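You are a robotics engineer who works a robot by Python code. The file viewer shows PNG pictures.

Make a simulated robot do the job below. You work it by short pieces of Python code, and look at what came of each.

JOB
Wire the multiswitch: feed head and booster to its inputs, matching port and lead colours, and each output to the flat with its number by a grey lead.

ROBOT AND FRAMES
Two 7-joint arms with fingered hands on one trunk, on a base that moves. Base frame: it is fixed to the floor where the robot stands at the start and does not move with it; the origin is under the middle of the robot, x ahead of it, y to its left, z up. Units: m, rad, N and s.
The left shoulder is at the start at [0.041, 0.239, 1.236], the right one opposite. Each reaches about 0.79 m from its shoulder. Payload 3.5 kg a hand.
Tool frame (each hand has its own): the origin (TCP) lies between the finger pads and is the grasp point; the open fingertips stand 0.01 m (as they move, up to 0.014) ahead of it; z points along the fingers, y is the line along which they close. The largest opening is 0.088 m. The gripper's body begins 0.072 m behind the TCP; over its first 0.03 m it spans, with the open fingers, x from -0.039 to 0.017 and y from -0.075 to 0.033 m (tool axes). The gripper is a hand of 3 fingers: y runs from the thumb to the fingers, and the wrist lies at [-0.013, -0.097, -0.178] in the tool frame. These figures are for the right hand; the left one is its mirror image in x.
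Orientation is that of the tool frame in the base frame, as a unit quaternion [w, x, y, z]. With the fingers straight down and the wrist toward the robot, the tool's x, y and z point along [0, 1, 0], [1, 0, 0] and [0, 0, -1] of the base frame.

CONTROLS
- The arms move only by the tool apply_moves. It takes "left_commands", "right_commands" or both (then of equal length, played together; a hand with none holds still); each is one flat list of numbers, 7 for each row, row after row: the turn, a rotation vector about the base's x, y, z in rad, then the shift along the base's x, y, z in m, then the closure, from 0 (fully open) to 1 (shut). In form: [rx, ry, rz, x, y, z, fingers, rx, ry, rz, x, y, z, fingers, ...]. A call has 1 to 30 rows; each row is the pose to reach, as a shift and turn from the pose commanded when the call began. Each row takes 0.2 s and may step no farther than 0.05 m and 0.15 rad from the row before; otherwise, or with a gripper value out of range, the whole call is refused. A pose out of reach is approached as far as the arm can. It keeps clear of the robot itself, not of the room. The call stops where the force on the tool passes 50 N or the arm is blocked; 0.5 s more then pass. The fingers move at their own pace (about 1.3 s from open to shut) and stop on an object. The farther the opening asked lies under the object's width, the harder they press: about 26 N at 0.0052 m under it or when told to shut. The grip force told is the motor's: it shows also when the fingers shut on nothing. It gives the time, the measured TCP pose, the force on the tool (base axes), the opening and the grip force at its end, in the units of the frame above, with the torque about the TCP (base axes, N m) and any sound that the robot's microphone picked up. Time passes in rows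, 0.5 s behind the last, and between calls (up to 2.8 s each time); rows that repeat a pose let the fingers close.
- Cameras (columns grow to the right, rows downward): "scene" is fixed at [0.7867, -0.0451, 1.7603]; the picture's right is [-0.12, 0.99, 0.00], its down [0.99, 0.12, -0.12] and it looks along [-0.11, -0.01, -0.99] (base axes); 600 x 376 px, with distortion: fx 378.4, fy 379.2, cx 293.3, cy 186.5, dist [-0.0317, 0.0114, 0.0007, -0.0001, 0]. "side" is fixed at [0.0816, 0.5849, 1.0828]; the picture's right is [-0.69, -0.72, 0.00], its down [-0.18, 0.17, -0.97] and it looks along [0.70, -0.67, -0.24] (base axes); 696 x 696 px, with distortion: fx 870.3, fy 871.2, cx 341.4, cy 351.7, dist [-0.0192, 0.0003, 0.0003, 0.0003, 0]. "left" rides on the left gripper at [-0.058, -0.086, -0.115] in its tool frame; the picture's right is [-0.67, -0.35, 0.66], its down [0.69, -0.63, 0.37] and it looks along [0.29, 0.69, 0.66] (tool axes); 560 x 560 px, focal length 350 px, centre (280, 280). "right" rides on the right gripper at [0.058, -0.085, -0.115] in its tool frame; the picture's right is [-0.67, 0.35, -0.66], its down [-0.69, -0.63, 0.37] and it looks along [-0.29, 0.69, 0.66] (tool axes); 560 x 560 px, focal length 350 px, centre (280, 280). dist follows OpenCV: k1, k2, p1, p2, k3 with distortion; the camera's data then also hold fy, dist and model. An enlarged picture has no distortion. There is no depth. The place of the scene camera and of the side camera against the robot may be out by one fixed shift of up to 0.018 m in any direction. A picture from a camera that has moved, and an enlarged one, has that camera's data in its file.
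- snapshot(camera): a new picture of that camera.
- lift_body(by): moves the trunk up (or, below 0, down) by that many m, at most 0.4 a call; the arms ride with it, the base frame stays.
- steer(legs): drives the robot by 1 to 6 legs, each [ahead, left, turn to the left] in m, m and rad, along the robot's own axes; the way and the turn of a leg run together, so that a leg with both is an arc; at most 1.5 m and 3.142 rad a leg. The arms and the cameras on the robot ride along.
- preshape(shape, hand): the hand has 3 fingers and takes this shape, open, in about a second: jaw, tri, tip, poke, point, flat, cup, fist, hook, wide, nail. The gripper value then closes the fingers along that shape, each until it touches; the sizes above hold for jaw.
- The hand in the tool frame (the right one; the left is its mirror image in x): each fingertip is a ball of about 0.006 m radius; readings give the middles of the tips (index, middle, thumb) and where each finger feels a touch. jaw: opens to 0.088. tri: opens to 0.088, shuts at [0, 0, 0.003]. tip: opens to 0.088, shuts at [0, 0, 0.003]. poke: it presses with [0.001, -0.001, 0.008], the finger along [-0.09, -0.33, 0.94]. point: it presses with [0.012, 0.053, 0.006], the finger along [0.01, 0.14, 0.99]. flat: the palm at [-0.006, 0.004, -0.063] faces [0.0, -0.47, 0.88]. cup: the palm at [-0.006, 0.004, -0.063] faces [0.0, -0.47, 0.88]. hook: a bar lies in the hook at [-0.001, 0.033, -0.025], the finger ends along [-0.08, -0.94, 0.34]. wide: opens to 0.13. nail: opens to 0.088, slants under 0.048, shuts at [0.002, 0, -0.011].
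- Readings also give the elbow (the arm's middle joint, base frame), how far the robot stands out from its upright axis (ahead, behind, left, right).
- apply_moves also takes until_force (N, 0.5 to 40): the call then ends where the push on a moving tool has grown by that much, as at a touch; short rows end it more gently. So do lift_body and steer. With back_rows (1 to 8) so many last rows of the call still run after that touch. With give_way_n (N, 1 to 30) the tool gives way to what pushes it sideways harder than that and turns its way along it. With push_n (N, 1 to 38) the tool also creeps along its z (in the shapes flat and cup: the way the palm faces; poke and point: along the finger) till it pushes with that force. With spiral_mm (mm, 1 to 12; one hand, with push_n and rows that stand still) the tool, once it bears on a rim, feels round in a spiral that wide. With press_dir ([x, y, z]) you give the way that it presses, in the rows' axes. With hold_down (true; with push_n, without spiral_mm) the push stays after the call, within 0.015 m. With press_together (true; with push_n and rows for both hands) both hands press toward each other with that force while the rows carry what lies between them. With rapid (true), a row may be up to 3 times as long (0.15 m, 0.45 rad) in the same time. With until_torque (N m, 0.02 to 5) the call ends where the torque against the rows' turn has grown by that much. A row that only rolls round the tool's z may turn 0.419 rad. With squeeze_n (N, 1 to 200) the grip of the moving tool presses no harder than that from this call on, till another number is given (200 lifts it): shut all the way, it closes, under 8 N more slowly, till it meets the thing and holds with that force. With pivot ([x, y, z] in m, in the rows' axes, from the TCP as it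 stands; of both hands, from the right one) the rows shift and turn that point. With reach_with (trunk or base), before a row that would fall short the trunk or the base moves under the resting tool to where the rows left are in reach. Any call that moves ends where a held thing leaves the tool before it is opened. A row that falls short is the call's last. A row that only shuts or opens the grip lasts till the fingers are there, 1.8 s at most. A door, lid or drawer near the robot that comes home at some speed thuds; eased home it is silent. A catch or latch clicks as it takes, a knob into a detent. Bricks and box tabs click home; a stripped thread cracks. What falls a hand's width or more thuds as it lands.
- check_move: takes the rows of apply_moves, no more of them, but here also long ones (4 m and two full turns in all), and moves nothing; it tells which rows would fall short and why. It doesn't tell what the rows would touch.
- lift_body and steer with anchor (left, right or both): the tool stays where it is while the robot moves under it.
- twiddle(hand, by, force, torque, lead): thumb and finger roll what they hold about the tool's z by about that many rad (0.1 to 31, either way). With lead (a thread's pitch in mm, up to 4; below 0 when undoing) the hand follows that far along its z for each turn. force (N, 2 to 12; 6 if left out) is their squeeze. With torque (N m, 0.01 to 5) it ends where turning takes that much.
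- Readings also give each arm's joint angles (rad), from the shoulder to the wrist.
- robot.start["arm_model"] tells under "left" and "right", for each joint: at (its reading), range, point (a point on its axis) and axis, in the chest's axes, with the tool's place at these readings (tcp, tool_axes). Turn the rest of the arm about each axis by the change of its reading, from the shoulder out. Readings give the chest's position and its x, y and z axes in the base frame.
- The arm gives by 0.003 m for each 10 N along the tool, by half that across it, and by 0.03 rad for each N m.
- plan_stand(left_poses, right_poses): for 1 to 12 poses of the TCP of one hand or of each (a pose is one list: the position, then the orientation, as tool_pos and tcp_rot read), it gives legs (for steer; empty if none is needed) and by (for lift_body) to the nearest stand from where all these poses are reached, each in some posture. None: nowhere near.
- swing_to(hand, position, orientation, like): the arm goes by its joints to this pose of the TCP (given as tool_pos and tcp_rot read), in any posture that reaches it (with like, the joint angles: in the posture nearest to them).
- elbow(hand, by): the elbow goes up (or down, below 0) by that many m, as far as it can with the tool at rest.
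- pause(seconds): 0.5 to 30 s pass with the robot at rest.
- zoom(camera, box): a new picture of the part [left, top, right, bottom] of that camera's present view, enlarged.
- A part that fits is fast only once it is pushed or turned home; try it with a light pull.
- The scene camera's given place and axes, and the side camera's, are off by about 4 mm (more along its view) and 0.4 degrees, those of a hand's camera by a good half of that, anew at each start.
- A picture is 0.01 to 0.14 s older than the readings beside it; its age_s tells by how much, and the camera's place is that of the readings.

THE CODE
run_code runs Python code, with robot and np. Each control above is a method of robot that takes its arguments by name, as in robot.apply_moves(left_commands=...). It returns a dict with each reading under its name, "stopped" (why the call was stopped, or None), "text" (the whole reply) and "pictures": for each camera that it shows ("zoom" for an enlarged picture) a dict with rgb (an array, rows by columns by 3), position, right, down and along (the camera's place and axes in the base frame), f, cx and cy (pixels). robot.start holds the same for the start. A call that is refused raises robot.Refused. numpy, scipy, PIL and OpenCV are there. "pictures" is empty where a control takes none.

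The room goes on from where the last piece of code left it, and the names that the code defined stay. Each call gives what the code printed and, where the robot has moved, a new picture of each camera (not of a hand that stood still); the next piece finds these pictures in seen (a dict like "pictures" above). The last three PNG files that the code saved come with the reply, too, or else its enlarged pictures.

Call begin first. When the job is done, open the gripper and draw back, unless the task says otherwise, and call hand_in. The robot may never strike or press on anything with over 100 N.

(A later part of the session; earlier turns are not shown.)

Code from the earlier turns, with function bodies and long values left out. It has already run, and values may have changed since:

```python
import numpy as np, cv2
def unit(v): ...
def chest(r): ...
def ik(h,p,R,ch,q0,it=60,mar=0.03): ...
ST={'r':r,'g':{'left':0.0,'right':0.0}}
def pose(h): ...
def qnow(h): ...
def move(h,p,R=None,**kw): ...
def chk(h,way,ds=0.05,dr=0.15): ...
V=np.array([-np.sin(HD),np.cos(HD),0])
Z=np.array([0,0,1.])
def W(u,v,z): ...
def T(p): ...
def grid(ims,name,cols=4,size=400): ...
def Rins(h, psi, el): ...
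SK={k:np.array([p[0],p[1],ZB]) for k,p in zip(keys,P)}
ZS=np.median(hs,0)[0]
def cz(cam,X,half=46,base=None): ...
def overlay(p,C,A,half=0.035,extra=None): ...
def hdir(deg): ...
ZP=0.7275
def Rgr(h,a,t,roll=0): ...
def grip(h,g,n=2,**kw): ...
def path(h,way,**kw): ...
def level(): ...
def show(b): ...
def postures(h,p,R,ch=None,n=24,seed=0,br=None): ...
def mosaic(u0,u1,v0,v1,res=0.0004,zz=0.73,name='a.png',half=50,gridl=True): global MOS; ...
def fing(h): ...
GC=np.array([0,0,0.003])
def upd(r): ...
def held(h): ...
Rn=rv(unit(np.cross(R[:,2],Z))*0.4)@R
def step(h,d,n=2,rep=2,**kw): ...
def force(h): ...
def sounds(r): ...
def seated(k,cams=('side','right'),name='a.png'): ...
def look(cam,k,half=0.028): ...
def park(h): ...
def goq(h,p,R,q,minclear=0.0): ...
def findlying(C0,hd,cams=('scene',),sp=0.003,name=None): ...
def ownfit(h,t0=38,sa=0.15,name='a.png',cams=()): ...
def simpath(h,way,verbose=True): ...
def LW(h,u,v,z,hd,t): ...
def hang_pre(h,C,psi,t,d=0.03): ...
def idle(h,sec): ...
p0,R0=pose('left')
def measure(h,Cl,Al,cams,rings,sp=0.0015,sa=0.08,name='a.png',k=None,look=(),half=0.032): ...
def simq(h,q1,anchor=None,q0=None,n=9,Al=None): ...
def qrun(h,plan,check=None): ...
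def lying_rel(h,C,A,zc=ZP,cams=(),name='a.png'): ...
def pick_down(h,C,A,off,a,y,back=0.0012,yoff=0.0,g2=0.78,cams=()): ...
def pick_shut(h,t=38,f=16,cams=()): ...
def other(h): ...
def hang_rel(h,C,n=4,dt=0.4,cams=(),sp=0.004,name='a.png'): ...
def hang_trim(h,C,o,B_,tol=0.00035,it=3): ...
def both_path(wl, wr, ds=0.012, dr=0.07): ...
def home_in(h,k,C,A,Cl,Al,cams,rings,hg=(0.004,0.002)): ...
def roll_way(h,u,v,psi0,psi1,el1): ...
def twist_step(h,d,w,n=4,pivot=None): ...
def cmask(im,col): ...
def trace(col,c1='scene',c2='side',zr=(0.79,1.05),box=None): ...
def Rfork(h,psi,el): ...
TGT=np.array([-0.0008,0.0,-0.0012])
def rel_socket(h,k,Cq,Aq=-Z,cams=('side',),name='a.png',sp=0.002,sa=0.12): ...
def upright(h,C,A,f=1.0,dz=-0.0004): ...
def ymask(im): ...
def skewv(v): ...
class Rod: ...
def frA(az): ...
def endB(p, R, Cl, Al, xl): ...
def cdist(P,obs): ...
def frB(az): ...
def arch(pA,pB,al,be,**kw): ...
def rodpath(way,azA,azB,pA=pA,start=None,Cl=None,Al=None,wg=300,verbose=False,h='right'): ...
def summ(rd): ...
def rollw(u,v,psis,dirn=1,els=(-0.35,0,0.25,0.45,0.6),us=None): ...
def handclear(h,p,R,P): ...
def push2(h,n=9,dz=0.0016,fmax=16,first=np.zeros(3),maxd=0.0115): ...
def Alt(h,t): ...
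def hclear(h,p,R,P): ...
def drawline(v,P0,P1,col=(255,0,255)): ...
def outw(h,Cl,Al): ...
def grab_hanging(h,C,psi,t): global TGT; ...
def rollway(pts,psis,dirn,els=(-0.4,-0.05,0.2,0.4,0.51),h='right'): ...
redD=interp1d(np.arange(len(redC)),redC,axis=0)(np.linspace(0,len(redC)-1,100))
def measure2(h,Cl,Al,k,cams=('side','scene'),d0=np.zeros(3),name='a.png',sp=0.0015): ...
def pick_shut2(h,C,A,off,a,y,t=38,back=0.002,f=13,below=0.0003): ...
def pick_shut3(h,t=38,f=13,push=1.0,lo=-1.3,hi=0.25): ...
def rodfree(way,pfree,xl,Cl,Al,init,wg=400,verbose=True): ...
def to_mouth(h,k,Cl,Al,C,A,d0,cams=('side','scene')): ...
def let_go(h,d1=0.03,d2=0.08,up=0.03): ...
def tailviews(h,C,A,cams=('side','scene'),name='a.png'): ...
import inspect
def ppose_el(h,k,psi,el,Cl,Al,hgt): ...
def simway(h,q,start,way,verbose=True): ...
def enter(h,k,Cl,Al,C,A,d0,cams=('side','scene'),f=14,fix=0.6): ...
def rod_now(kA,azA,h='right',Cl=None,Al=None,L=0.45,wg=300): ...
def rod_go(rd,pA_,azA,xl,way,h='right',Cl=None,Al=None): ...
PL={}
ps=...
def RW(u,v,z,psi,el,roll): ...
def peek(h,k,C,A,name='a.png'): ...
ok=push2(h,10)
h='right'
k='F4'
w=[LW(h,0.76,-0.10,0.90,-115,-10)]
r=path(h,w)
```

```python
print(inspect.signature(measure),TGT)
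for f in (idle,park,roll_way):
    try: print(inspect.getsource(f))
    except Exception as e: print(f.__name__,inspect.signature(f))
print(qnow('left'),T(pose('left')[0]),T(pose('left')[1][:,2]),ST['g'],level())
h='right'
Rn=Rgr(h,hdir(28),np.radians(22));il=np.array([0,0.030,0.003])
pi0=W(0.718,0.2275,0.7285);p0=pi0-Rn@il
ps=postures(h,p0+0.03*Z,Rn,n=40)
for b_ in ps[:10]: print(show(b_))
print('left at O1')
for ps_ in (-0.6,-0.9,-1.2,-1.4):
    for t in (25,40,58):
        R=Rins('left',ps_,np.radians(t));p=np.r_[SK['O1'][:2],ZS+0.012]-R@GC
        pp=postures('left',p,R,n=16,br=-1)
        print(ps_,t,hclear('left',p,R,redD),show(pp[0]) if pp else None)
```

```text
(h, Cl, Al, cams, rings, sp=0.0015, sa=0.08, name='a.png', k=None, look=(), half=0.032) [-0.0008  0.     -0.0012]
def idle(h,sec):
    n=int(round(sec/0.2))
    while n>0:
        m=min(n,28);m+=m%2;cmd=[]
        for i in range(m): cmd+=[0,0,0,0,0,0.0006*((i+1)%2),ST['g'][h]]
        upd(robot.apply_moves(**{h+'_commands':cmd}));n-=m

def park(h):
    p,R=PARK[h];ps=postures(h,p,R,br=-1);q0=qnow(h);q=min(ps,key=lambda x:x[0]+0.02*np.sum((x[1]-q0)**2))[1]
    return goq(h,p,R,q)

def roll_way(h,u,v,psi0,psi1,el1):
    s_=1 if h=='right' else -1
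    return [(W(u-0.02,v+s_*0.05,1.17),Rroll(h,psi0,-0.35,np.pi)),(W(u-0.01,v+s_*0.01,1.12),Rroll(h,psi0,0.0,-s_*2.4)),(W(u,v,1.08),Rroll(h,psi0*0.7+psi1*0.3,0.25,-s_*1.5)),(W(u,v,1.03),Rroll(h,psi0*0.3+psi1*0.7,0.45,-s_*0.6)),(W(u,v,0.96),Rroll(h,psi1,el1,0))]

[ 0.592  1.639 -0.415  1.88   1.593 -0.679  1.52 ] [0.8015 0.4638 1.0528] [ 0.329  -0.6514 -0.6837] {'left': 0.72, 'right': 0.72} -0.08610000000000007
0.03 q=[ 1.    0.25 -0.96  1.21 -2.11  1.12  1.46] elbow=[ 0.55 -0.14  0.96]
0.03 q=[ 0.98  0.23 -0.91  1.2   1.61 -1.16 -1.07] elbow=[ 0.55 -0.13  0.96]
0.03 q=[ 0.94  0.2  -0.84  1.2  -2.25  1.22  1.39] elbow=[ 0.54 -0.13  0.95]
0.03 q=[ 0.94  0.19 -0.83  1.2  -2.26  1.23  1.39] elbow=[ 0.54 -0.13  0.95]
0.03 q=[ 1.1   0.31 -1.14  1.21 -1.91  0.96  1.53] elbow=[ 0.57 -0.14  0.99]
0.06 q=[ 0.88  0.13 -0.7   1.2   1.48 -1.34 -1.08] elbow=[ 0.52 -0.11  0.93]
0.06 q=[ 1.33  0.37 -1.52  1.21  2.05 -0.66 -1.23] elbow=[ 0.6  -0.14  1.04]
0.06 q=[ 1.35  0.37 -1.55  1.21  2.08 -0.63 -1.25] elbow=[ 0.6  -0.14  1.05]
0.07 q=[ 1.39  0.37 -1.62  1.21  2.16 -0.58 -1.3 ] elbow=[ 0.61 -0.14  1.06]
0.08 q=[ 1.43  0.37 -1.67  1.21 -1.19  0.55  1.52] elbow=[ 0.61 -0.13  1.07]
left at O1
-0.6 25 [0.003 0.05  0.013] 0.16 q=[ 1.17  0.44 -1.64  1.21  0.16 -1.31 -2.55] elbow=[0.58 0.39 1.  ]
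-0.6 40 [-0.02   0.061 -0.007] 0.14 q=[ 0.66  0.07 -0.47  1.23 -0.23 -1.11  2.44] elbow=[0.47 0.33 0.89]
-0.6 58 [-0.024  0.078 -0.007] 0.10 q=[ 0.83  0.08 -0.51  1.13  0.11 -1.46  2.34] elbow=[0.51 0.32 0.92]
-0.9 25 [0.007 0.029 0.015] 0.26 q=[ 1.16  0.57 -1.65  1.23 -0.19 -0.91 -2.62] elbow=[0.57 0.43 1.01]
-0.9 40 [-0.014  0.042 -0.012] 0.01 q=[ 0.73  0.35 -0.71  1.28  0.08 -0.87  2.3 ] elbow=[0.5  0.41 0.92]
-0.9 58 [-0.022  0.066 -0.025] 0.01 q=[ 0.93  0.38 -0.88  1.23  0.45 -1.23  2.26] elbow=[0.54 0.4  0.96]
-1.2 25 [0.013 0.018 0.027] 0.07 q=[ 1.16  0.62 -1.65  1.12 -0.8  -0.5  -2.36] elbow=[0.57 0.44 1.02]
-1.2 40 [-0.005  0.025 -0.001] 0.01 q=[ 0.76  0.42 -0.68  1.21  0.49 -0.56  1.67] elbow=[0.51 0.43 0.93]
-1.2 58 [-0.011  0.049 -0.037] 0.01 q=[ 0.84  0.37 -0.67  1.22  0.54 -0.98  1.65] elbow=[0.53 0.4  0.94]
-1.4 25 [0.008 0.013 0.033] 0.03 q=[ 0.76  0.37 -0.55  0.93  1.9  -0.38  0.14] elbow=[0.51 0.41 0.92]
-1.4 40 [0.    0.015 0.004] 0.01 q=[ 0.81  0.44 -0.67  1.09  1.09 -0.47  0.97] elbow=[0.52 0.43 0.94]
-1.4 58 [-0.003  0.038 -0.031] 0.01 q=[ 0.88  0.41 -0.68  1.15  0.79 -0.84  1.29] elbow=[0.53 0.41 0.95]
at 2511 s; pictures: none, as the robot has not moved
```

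```python
h='right'
q=np.array([0.98,0.23,-0.91,1.2,1.61,-1.16,-1.07])
grip(h,0.45,4);fing(h)
il=np.array(ST['r']['right_fingertips'][0]);il=np.array([0,il[1],0.003]);p0=pi0-Rn@il
q1,e=ik(h,p0+0.10*Z,Rn,chest(ST['r']),q);print(q1,e);simq(h,q1,n=7)
goq(h,p0+0.10*Z,Rn,q1)
r=move(h,p0+0.02*Z,Rn,ds=0.015);upd(robot.pause(seconds=0.5));print(qnow(h));fing(h)
p,R=pose(h);tp=p+R@il;print(T(tp))
vs=[cz(h,W(0.73,0.235,0.7275),110),cz('side',W(0.73,0.235,0.735),70),cz('scene',W(0.73,0.235,0.735),50)]
grid([overlay(v,*PL['d'],0.05,np.array([tp,np.r_[tp[:2],0.7275]])) for v in vs if v is not None],'a.png',3,560)
```

```text
t 2512.4 w 0.047 f 0.0 tips [[0.0001, 0.0302, 0.0036], [0.0003, -0.0313, 0.0016]] touch None F [0.05, -0.24, -0.24]
[ 1.0654  0.3065 -0.8956  1.3762  1.6622 -1.2649 -0.8673] 0.00018555790801088226
  0.00 [ 0.76 -0.1   0.9 ] fingers [ 0.08  0.16 -0.98] tail [0.26 0.56 0.78] dist 0.000 clear 0.14
  0.17 [ 0.75 -0.06  0.87] fingers [-0.12  0.05 -0.99] tail [0.1  0.72 0.69] dist 0.000 clear 0.12
  0.33 [ 0.74 -0.01  0.85] fingers [-0.18 -0.07 -0.98] tail [-0.19  0.73  0.65] dist 0.000 clear 0.10
  0.50 [0.74 0.04 0.84] fingers [-0.12 -0.15 -0.98] tail [-0.49  0.58  0.64] dist 0.000 clear 0.08
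  0.67 [0.74 0.09 0.83] fingers [ 0.01 -0.14 -0.99] tail [-0.73  0.29  0.62] dist 0.000 clear 0.08
  0.83 [0.73 0.14 0.83] fingers [ 0.18 -0.02 -0.98] tail [-0.85 -0.08  0.52] dist 0.000 clear 0.07
  1.00 [0.73 0.2  0.83] fingers [ 0.33  0.18 -0.93] tail [-0.83 -0.44  0.33] dist 0.000 clear 0.07
[ 0.953  0.223 -0.902  1.203  1.588 -1.155 -1.091]
  t 2517.6 w 0.0473 f 0.2 tips [[0.0001, 0.0302, 0.0036], [0.0003, -0.0313, 0.0016]] touch None F [-0.1, -0.12, 0.35]
[0.7174 0.2261 0.747 ]
at 2518 s; pictures: scene, right, side, a.png
```

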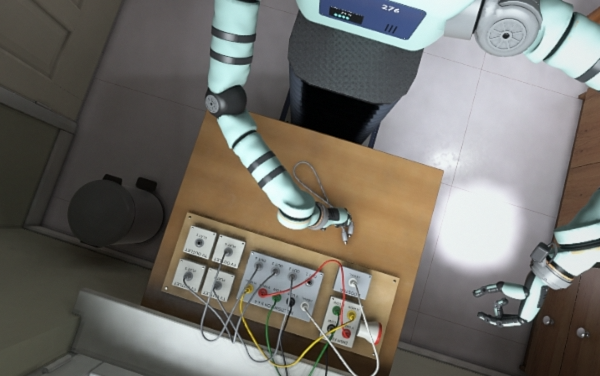

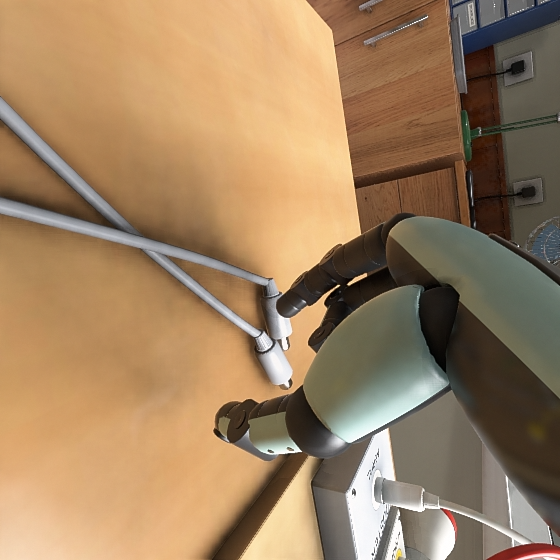

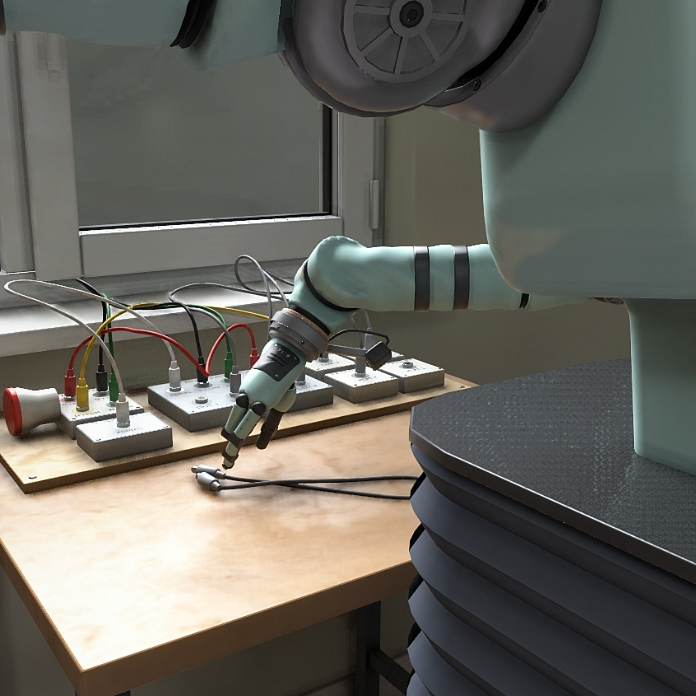

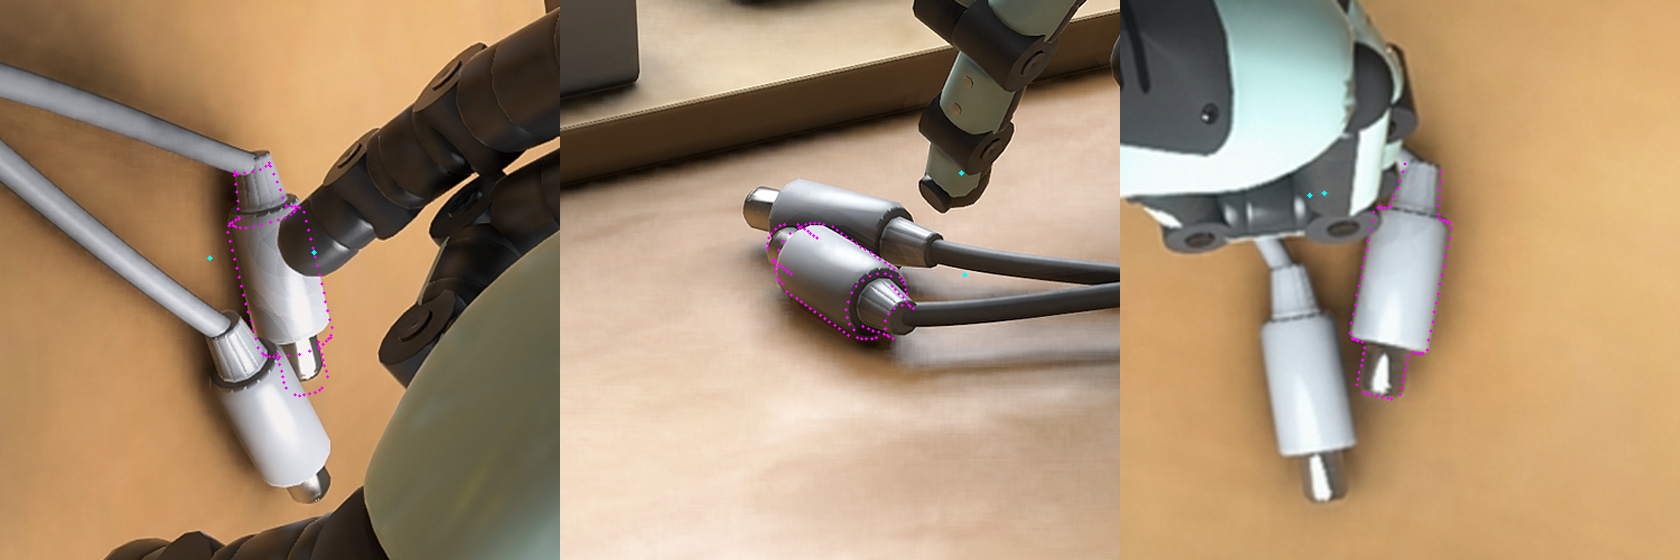

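```python
h='right'
r=step(h,W(0.001,0.001,-0.0175),n=5,until_force=2.5);print(r['stopped'],force(h),r.get('right_touch'))
r=step(h,0.04*hdir(68),n=10,until_force=4);print(r['stopped'],force(h),r.get('right_touch'))
r=step(h,-0.003*hdir(68)+0.004*Z,n=1,rep=0);r=step(h,0.05*Z-0.03*V,n=4)
upd(robot.pause(seconds=0.5))
vs=[cz(h,W(0.74,0.25,0.7275),130),cz('side',W(0.74,0.25,0.735),80),cz('scene',W(0.74,0.25,0.735),50)]
grid([overlay(v,*PL['c'],0.06) for v in vs if v is not None],'a.png',3,560)
```

```text
None [-0.0564  0.0303  0.01  ] None
None [ 0.0921 -0.0035  0.06  ] None
at 2525 s; pictures: scene, right, side, a.png
```

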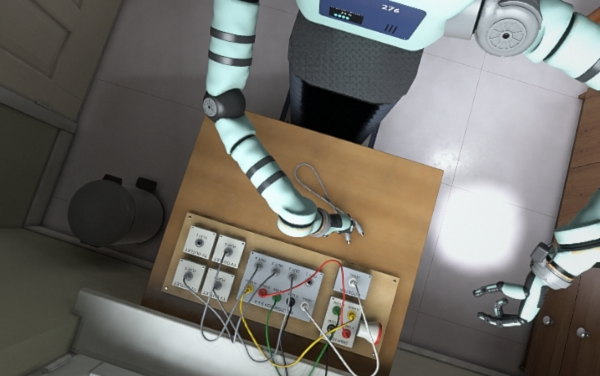

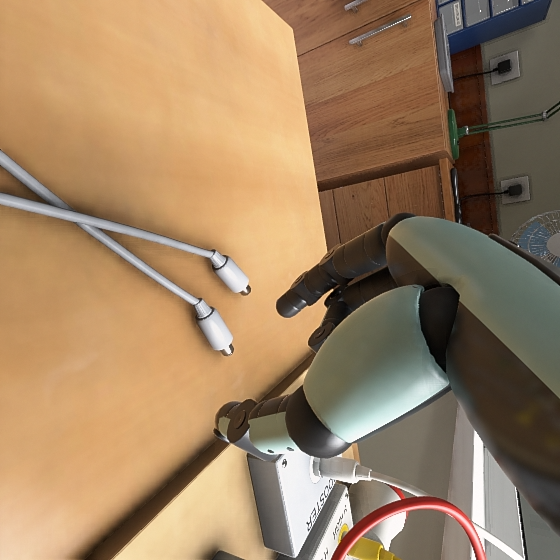

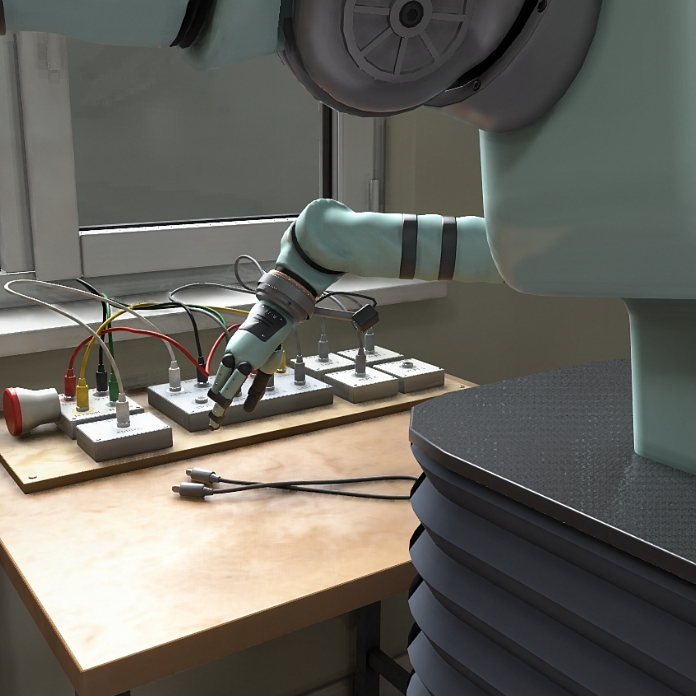

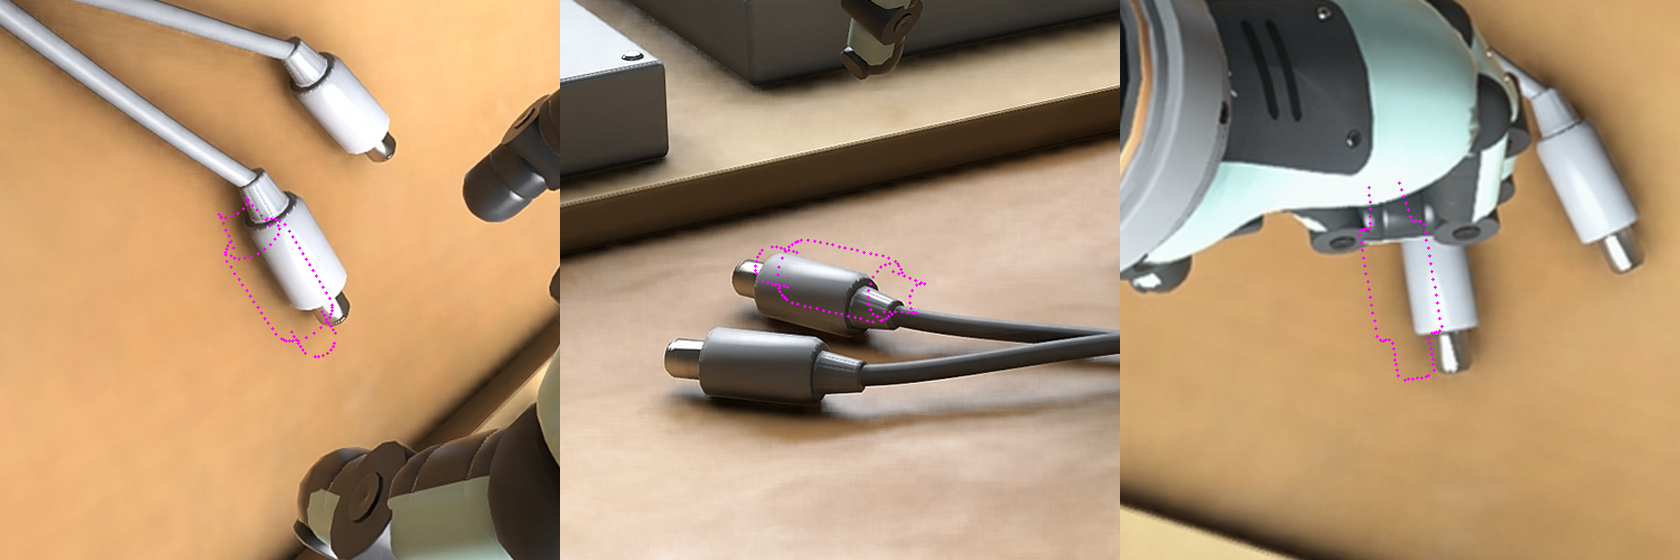

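```python
h='right'
C,A,vw=findlying(W(0.746,0.243,ZP),26,cams=('side','right','scene'))
Rg=Rgr(h,A,np.radians(38));pg=C-Rg@GC
w=[(pg+0.04*Z,Rg),(pg+0.02*Z,Rg)]
simpath(h,w+[(pg,Rg),LW(h,0.745,0.243,0.737,46,42)])
grip(h,0.78,4)
r=path(h,w,ds=0.015);upd(robot.pause(seconds=0.5));print('  q',np.round(qnow(h),2),'F',np.round(force(h),1))
C2,A2,off,a,y=lying_rel(h,C,A,C[2],cams=('side',))
```

```text
lying [0.7457 0.2426 0.7269] 25.9 [0.67, 0.72, 0.35]
   [0.74 0.24 0.77] [ 0.89  0.17 -0.89  1.28  1.29 -0.9  -1.17] err 0.0 clear 0.012 elbow [ 0.53 -0.12  0.93]
   [0.74 0.24 0.75] [ 0.87  0.15 -0.89  1.21  1.3  -0.85 -1.25] err 0.0 clear -0.008 elbow [ 0.52 -0.12  0.93]
   [0.74 0.24 0.73] [ 0.86  0.12 -0.9   1.14  1.32 -0.81 -1.34] err 0.0 clear -0.028 elbow [ 0.52 -0.11  0.92]
   [0.74 0.24 0.74] [ 0.94  0.09 -0.83  0.94  1.8  -1.05 -1.91] err 0.0001 clear -0.02 elbow [ 0.53 -0.1   0.94]
  q [ 0.88  0.17 -0.92  1.24  1.3  -0.84 -1.22] F [ 0.1 -0.   0.1]
  plug [0.7453 0.2427 0.727 ] head 26.1 [0.58, 0.64] | along 0.6, toward index 0.2, below 20.5 yaw err 0.4
at 2529 s; pictures: scene, right, side, a.png
```

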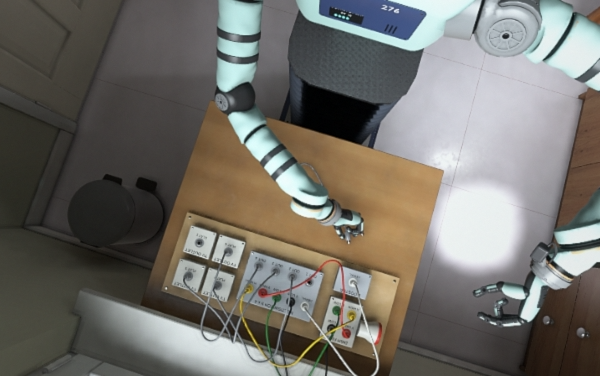

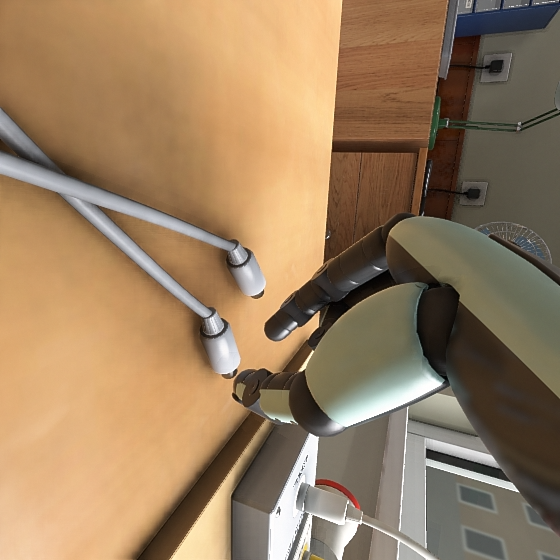

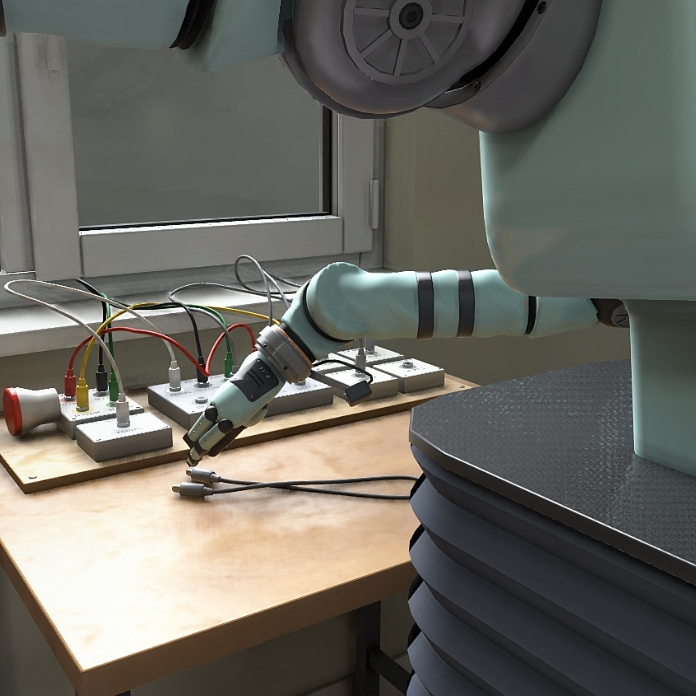

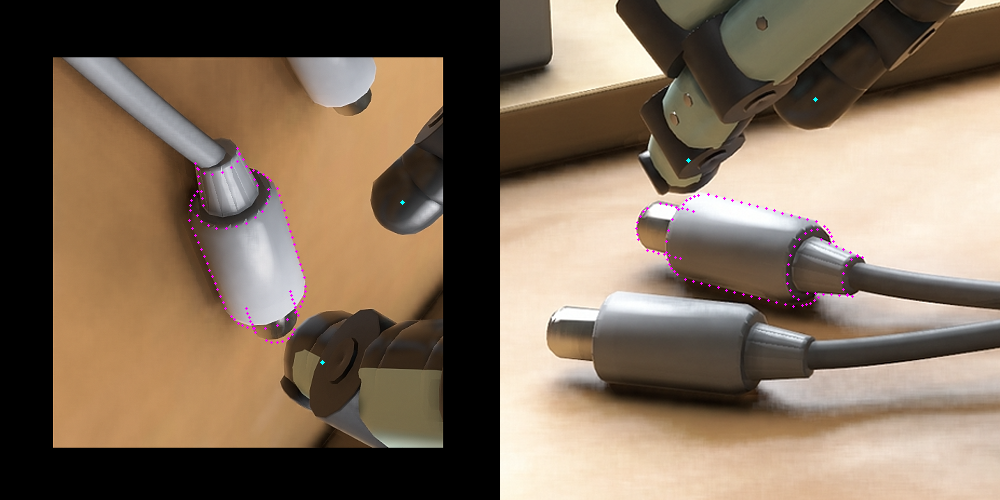

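```python
h='right'
C2,A2,off,a,y=pick_down(h,C2,A2,off,a,y,back=0.0015)
fing(h)
if -0.0015<off@a<0.004 and abs(off@y)<0.004 and off[2]>-0.001:
    ClR,AlR,C,A,ok=pick_shut3(h,t=38,f=14,lo=-1.7,hi=-0.4,push=1.8);print(ok)
```

```text
down: stopped in row 9 (right hand): [None, None, [0.0031, -0.0193, 0.0106]] [-0.7  0.9 -0.4]
  plug [0.7444 0.2433 0.7264] head 25.3 [0.52] | along 0.3, toward index 0.5, below -0.5 yaw err -0.5
  t 2532.8 w 0.0196 f 0.1 tips [[0.0001, 0.0152, 0.0026], [0.0003, -0.0161, 0.0027]] touch [None, None, [0.0031, -0.0193, 0.0102]] F [0.39, -0.34, 0.25]
  t 2534.8 w 0.0043 f 2.8 tips [[0.0005, 0.0096, 0.0054], [-0.0007, -0.0113, 0.0024]] touch [[0.001, 0.0082, 0.0045], None, [-0.0008, -0.006, 0.003]] F [-0.05, 0.53, 2.24]
  Cl [-0.0004 -0.0002  0.0023] Al [-0.8174 -0.0517  0.5737] tilt 35.1 axis [0.9216 0.3847 0.0521] [0.74]
  rel. to GC: outward -0.8 mm, toward pin -0.1 mm
  t 2537.2 w 0.0079 f 6.5 tips [[0.001, 0.0102, 0.0049], [0.0002, -0.0104, 0.0029]] touch [[0.001, 0.0061, 0.0029], None, [-0.0008, -0.0071, 0.0035]] F [0.27, 0.01, -0.27]
  Cl [-0.      0.0001  0.0026] Al [-0.7962 -0.016   0.6048] tilt 37.2 axis [0.9082 0.4182 0.0146] [0.72]
  rel. to GC: outward -0.4 mm, toward pin -0.3 mm
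True
at 2537 s; pictures: scene, right, side, b.png, a.png
```

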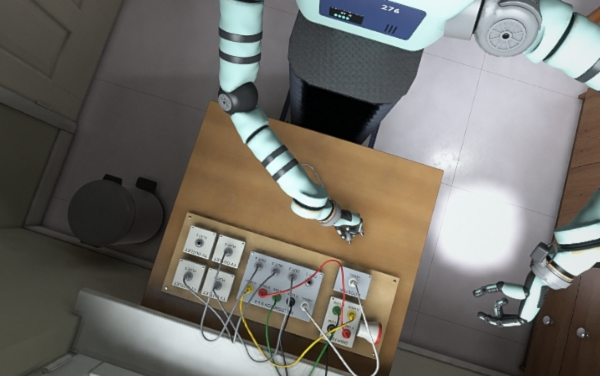

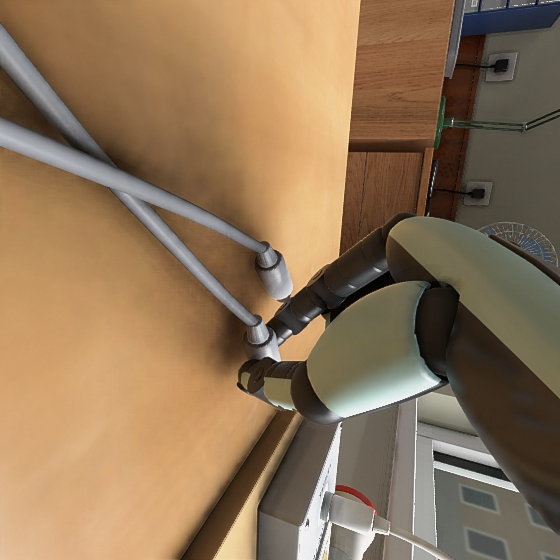

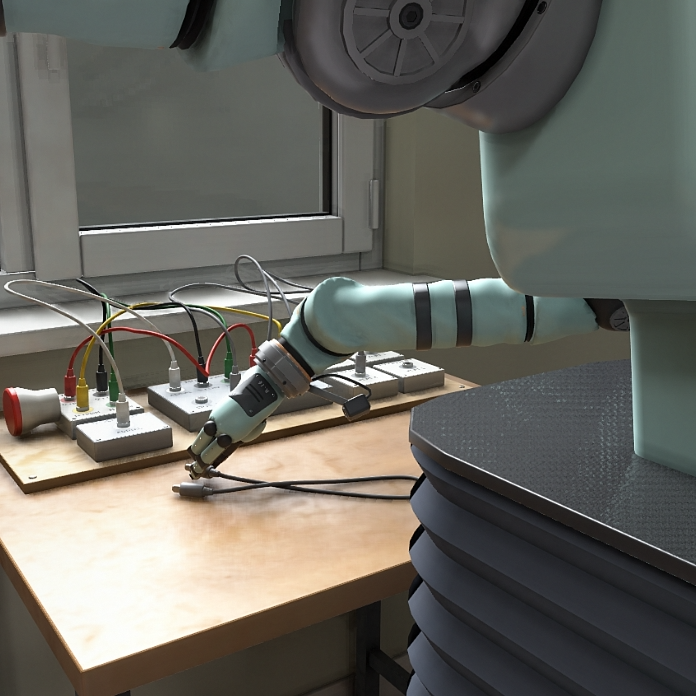

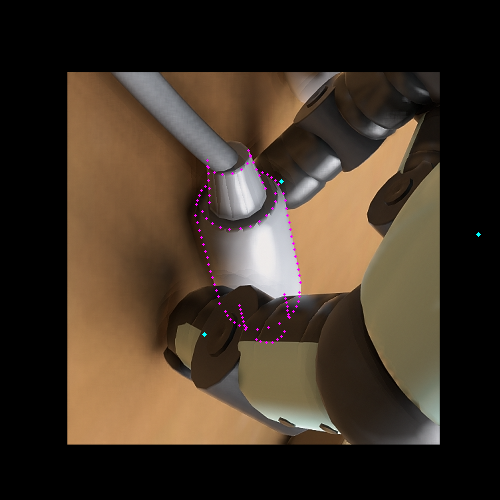

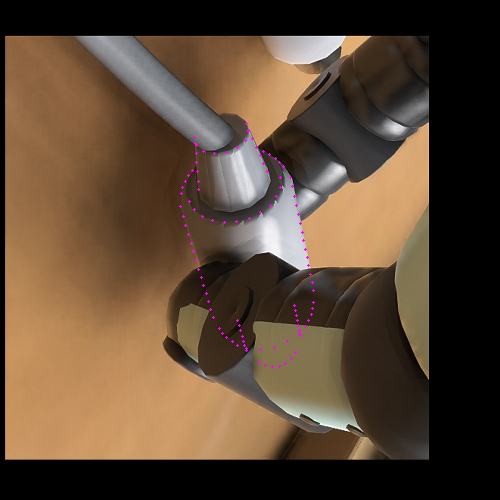

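```python
h='right'
w=[LW(h,0.745,0.246,0.735,47,41)]
simpath(h,w);r=path(h,w,ds=0.008,dr=0.05);print(r['stopped'],force(h),qnow(h))
grip(h,1.0,5,squeeze_n=24);fing(h)
out=ownfit(h,37);ClR,AlR=out[:2]
p,R=pose(h);vs=tailviews(h,p+R@ClR,R@AlR,name='b.png')
```

```text
[0.74 0.25 0.74] [ 0.97  0.07 -0.84  0.87  1.84 -1.07 -1.93] err 0.0 clear -0.022 elbow [ 0.54 -0.09  0.95]
None [ 0.5735 -0.9117  0.3   ] [ 0.951  0.08  -0.82   0.916  1.81  -1.082 -1.899]
  t 2540.1 w 0.0061 f 11.1 tips [[0.0019, 0.0106, 0.0042], [0.0002, -0.0104, 0.0029]] touch [[0.0024, 0.0066, 0.0046], None, [0.0011, -0.0073, 0.0034]] F [-0.03, 0.05, -0.27]
  Cl [0.0002 0.0002 0.0028] Al [-0.8232 -0.0216  0.5673] tilt 34.6 axis [0.6969 0.7086 0.1102] [0.76]
  rel. to GC: outward -0.1 mm, toward pin -0.3 mm
[(560, 560, 3), (696, 696, 3), (377, 600, 3)]
at 2540 s; pictures: scene, right, side, a.png, b.png
```

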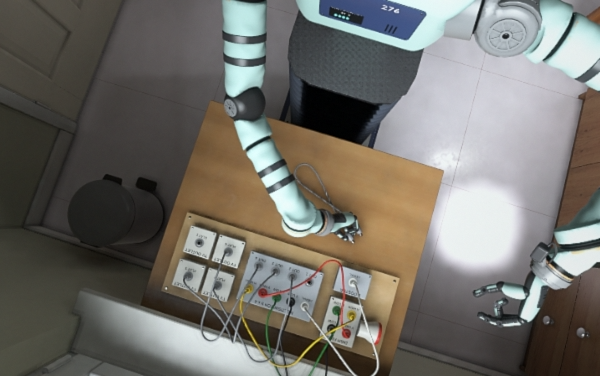

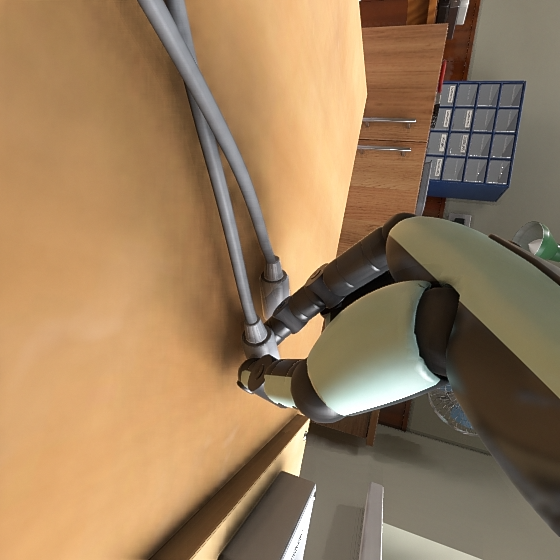

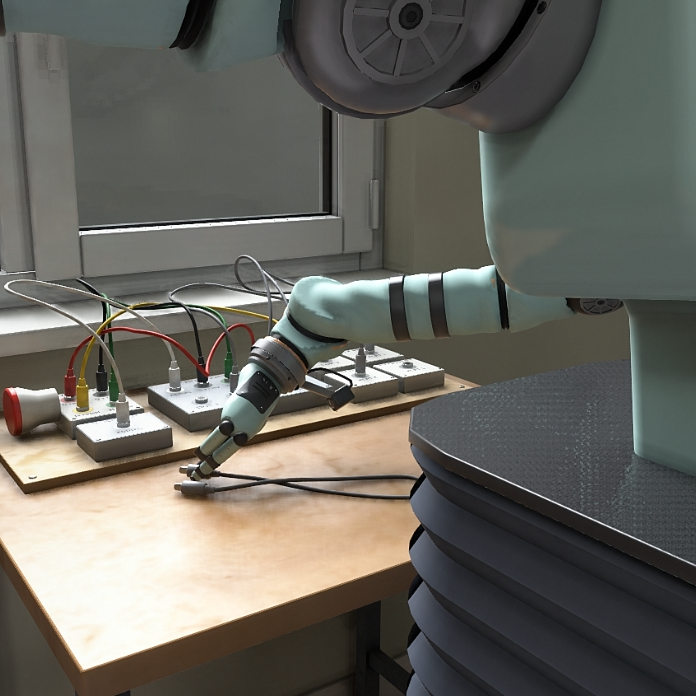

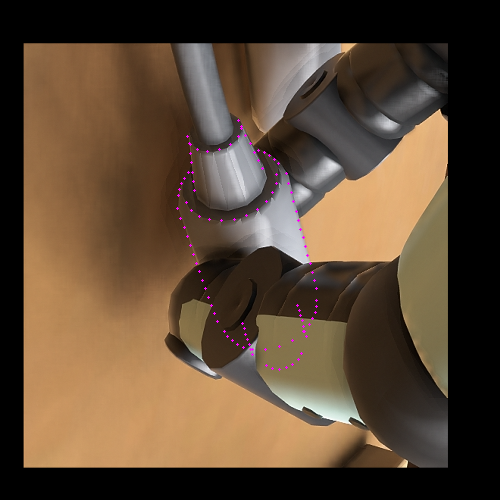

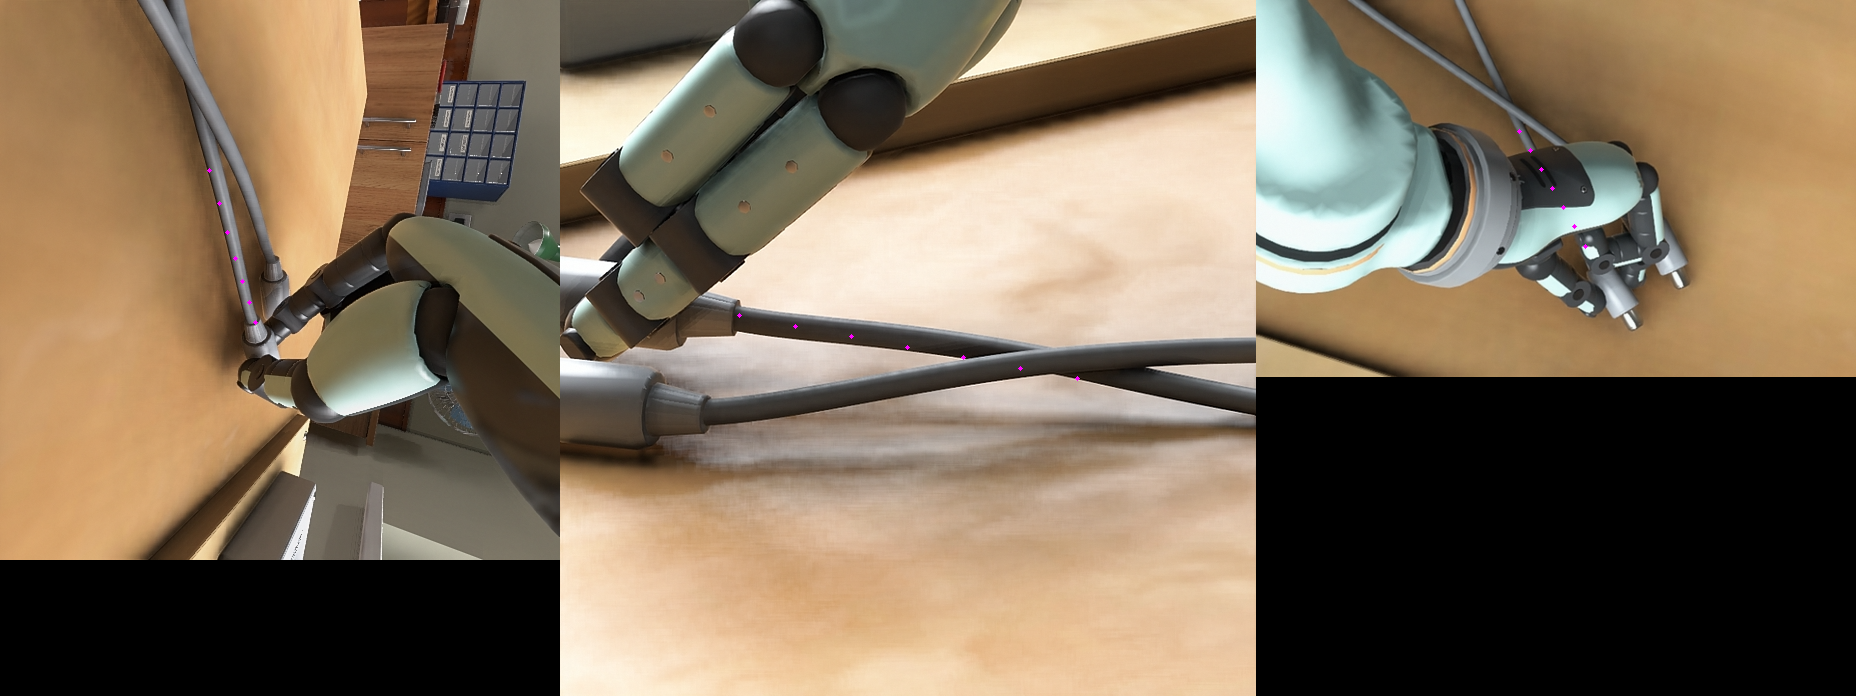

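```python
h='right'
grip(h,1.0,1,squeeze_n=12)
r=path(h,[LW(h,0.754,0.236,0.734,42,38)],ds=0.006,dr=0.05)
p,R=pose(h);Cw=p+R@ClR;Aw=R@AlR
step(h,(0.729-Cw[2])*Z,n=2,rep=1);grip(h,0.76,4);step(h,0.018*Z,n=3);upd(robot.pause(seconds=0.5))
C2,A2,off,a,y=lying_rel(h,Cw,unit(Aw*[1,1,0]),ZP,cams=('side',))
C2,A2,off,a,y=pick_down(h,C2,A2,off,a,y,back=0.0012)
fing(h)
if -0.0015<off@a<0.004 and abs(off@y)<0.004 and off[2]>-0.001:
    ClR,AlR,C,A,ok=pick_shut3(h,t=38,f=14,lo=-1.8,hi=-0.4,push=2.6);print(ok)
```

```text
plug [0.7553 0.2396 0.7279] head 41.0 [0.56, 0.46] | along 0.9, toward index 1.0, below 18.8 yaw err -1.1
  down: stopped in row 10 (right hand) [[0.0009, 0.0074, 0.0022], None, [0.0009, -0.0069, 0.0013]] [0.4 0.9 0.2]
  plug [0.7541 0.2403 0.7272] head 41.0 [0.48] | along 0.2, toward index 1.7, below -1.4 yaw err -1.2
  t 2550.4 w 0.0178 f 0.1 tips [[0.0, 0.0143, 0.0032], [0.0008, -0.0126, 0.0015]] touch [[0.0029, 0.0153, 0.0095], None, [0.0032, -0.0158, 0.01]] F [0.0, -0.1, 0.32]
  t 2552.2 w 0.014 f 5.8 tips [[-0.0001, 0.0122, 0.003], [-0.0003, -0.0099, 0.0021]] touch [[0.0012, 0.01, 0.0045], None, [-0.0007, -0.0065, 0.002]] F [-0.43, 0.6, 2.64]
  Cl [-0.0008  0.0013  0.0023] Al [-0.884  -0.0713  0.4621] tilt 27.6 axis [0.7749 0.6068 0.1772] [0.77]
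  rel. to GC: outward -1.0 mm, toward pin 0.3 mm
  t 2554.3 w 0.0085 f 6.8 tips [[-0.0002, 0.0109, 0.0041], [0.0001, -0.0109, 0.0021]] touch [[-0.0003, 0.0065, 0.0032], None, [-0.0003, -0.0056, 0.0028]] F [-0.12, 0.29, -0.35]
  Cl [-0.0009  0.0009  0.0018] Al [-0.8856 -0.0376  0.4629] tilt 27.6 axis [0.7534 0.6331 0.1775] [0.76]
  rel. to GC: outward -1.5 mm, toward pin 0.3 mm
True
at 2554 s; pictures: scene, right, side, b.png, a.png
```

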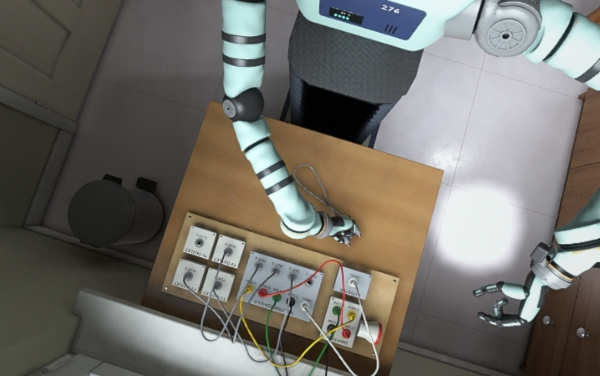

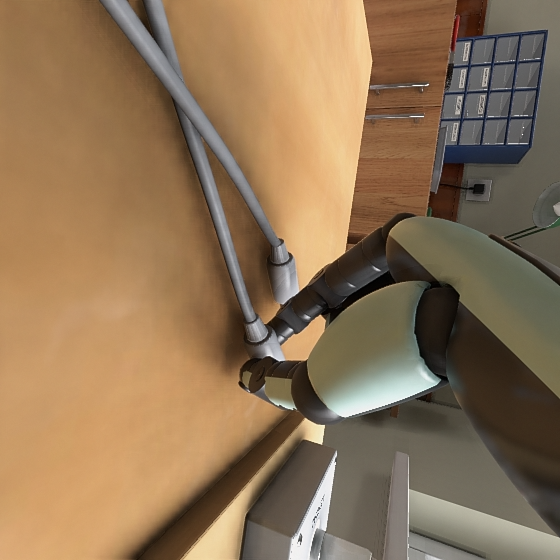

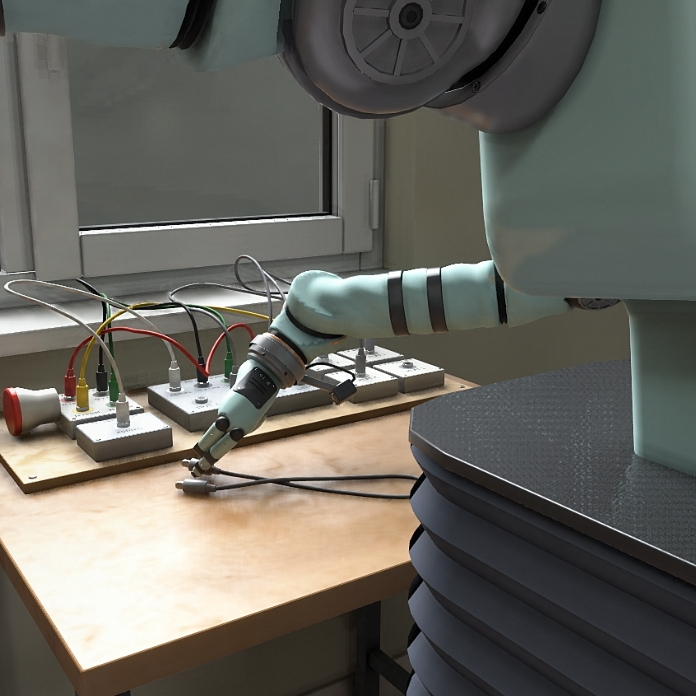

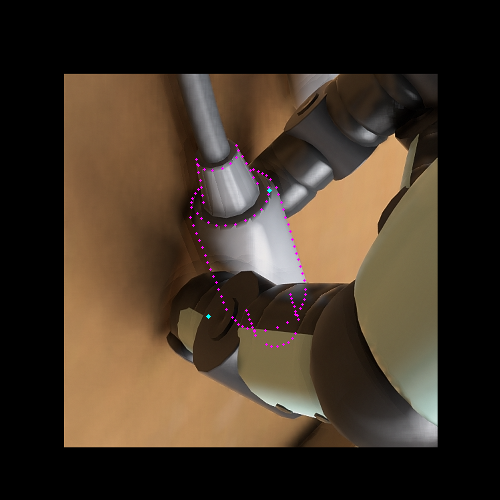

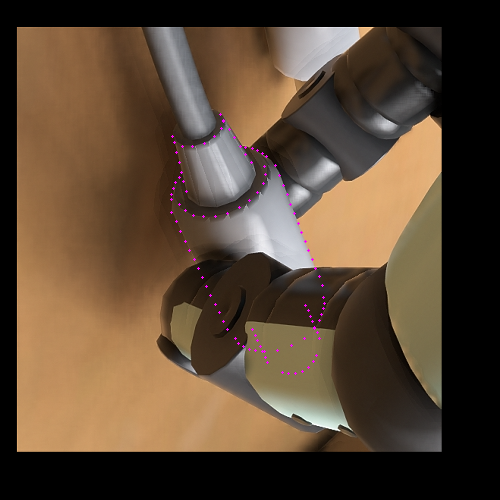

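```python
h='right'
r=path(h,[LW(h,0.754,0.24,0.745,42,38)],ds=0.01,dr=0.06)
grip(h,1.0,2,squeeze_n=20);fing(h)
way=[LW(h,0.752,0.236,0.78,38,50),LW(h,0.745,0.22,0.86,28,78),LW(h,0.735,0.20,0.98,15,103),LW(h,0.735,0.19,1.10,10,115),LW(h,0.745,0.18,1.20,10,118),LW(h,0.75,0.17,1.26,10,118),LW(h,0.758,0.155,1.338,10,118)]
simpath(h,way);print(chk(h,way)['text'][:200])
r=path(h,way[:3],ds=0.012,dr=0.07);print(r['stopped'],force(h),qnow(h));fing(h)
out=ownfit(h,28);ClR,AlR=out[:2]
```

```text
t 2555.6 w 0.009 f 8.7 tips [[-0.0001, 0.0098, 0.0032], [0.0001, -0.0109, 0.0021]] touch [[-0.0008, 0.0072, 0.0033], None, [-0.0005, -0.0054, 0.0035]] F [0.09, -0.15, 0.0]
   [0.75 0.24 0.78] [ 0.85  0.2  -0.83  1.24  1.58 -0.86 -1.73] err 0.0 clear 0.023 elbow [ 0.52 -0.13  0.93]
   [0.74 0.22 0.86] [ 0.59  0.25 -0.75  1.63  1.17 -0.47 -1.89] err 0.0 clear 0.059 elbow [ 0.46 -0.17  0.88]
   [0.74 0.2  0.98] [ 0.39  0.08 -0.62  1.88  0.73 -0.33 -2.01] err 0.0 clear 0.109 elbow [ 0.4  -0.13  0.86]
   [0.74 0.19 1.1 ] [ 0.45 -0.07 -0.5   2.03  0.6  -0.48 -2.  ] err 0.0 clear 0.155 elbow [ 0.41 -0.08  0.86]
   [0.74 0.18 1.2 ] [ 0.68 -0.17 -0.34  2.09  0.64 -0.77 -1.86] err 0.0 clear 0.093 elbow [ 0.46 -0.05  0.9 ]
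   [0.75 0.17 1.26] [ 0.86 -0.2  -0.22  2.1   0.67 -0.97 -1.73] err 0.0 clear 0.127 elbow [ 0.5  -0.03  0.93]
   [0.76 0.15 1.34] [ 1.12 -0.18 -0.05  2.05  0.75 -1.17 -1.59] err 0.0 clear 0.185 elbow [ 0.55 -0.02  0.99]
every row is in reach
right fingertips at the last pose, as now bent (base frame): [[0.775, 0.027, 1.339], [0.726, 0.015, 1.321], [0.774, 0.006, 1.338]]
None [ 0.6262 -0.0887  0.1   ] [ 0.387  0.079 -0.614  1.892  0.724 -0.333 -2.009]
  t 2560.7 w 0.0082 f 9.1 tips [[-0.0001, 0.0111, 0.0029], [0.0003, -0.0109, 0.0027]] touch [[-0.0006, 0.0078, 0.003], None, [-0.0008, -0.0062, 0.0027]] F [0.6, -0.2, 0.1]
  Cl [-0.0004  0.0013  0.0021] Al [-0.89   -0.0267  0.4552] tilt 27.1 axis [0.2391 0.0345 0.9704] [0.71]
  rel. to GC: outward -1.0 mm, toward pin -0.1 mm
at 2561 s; pictures: scene, right, side, a.png
```

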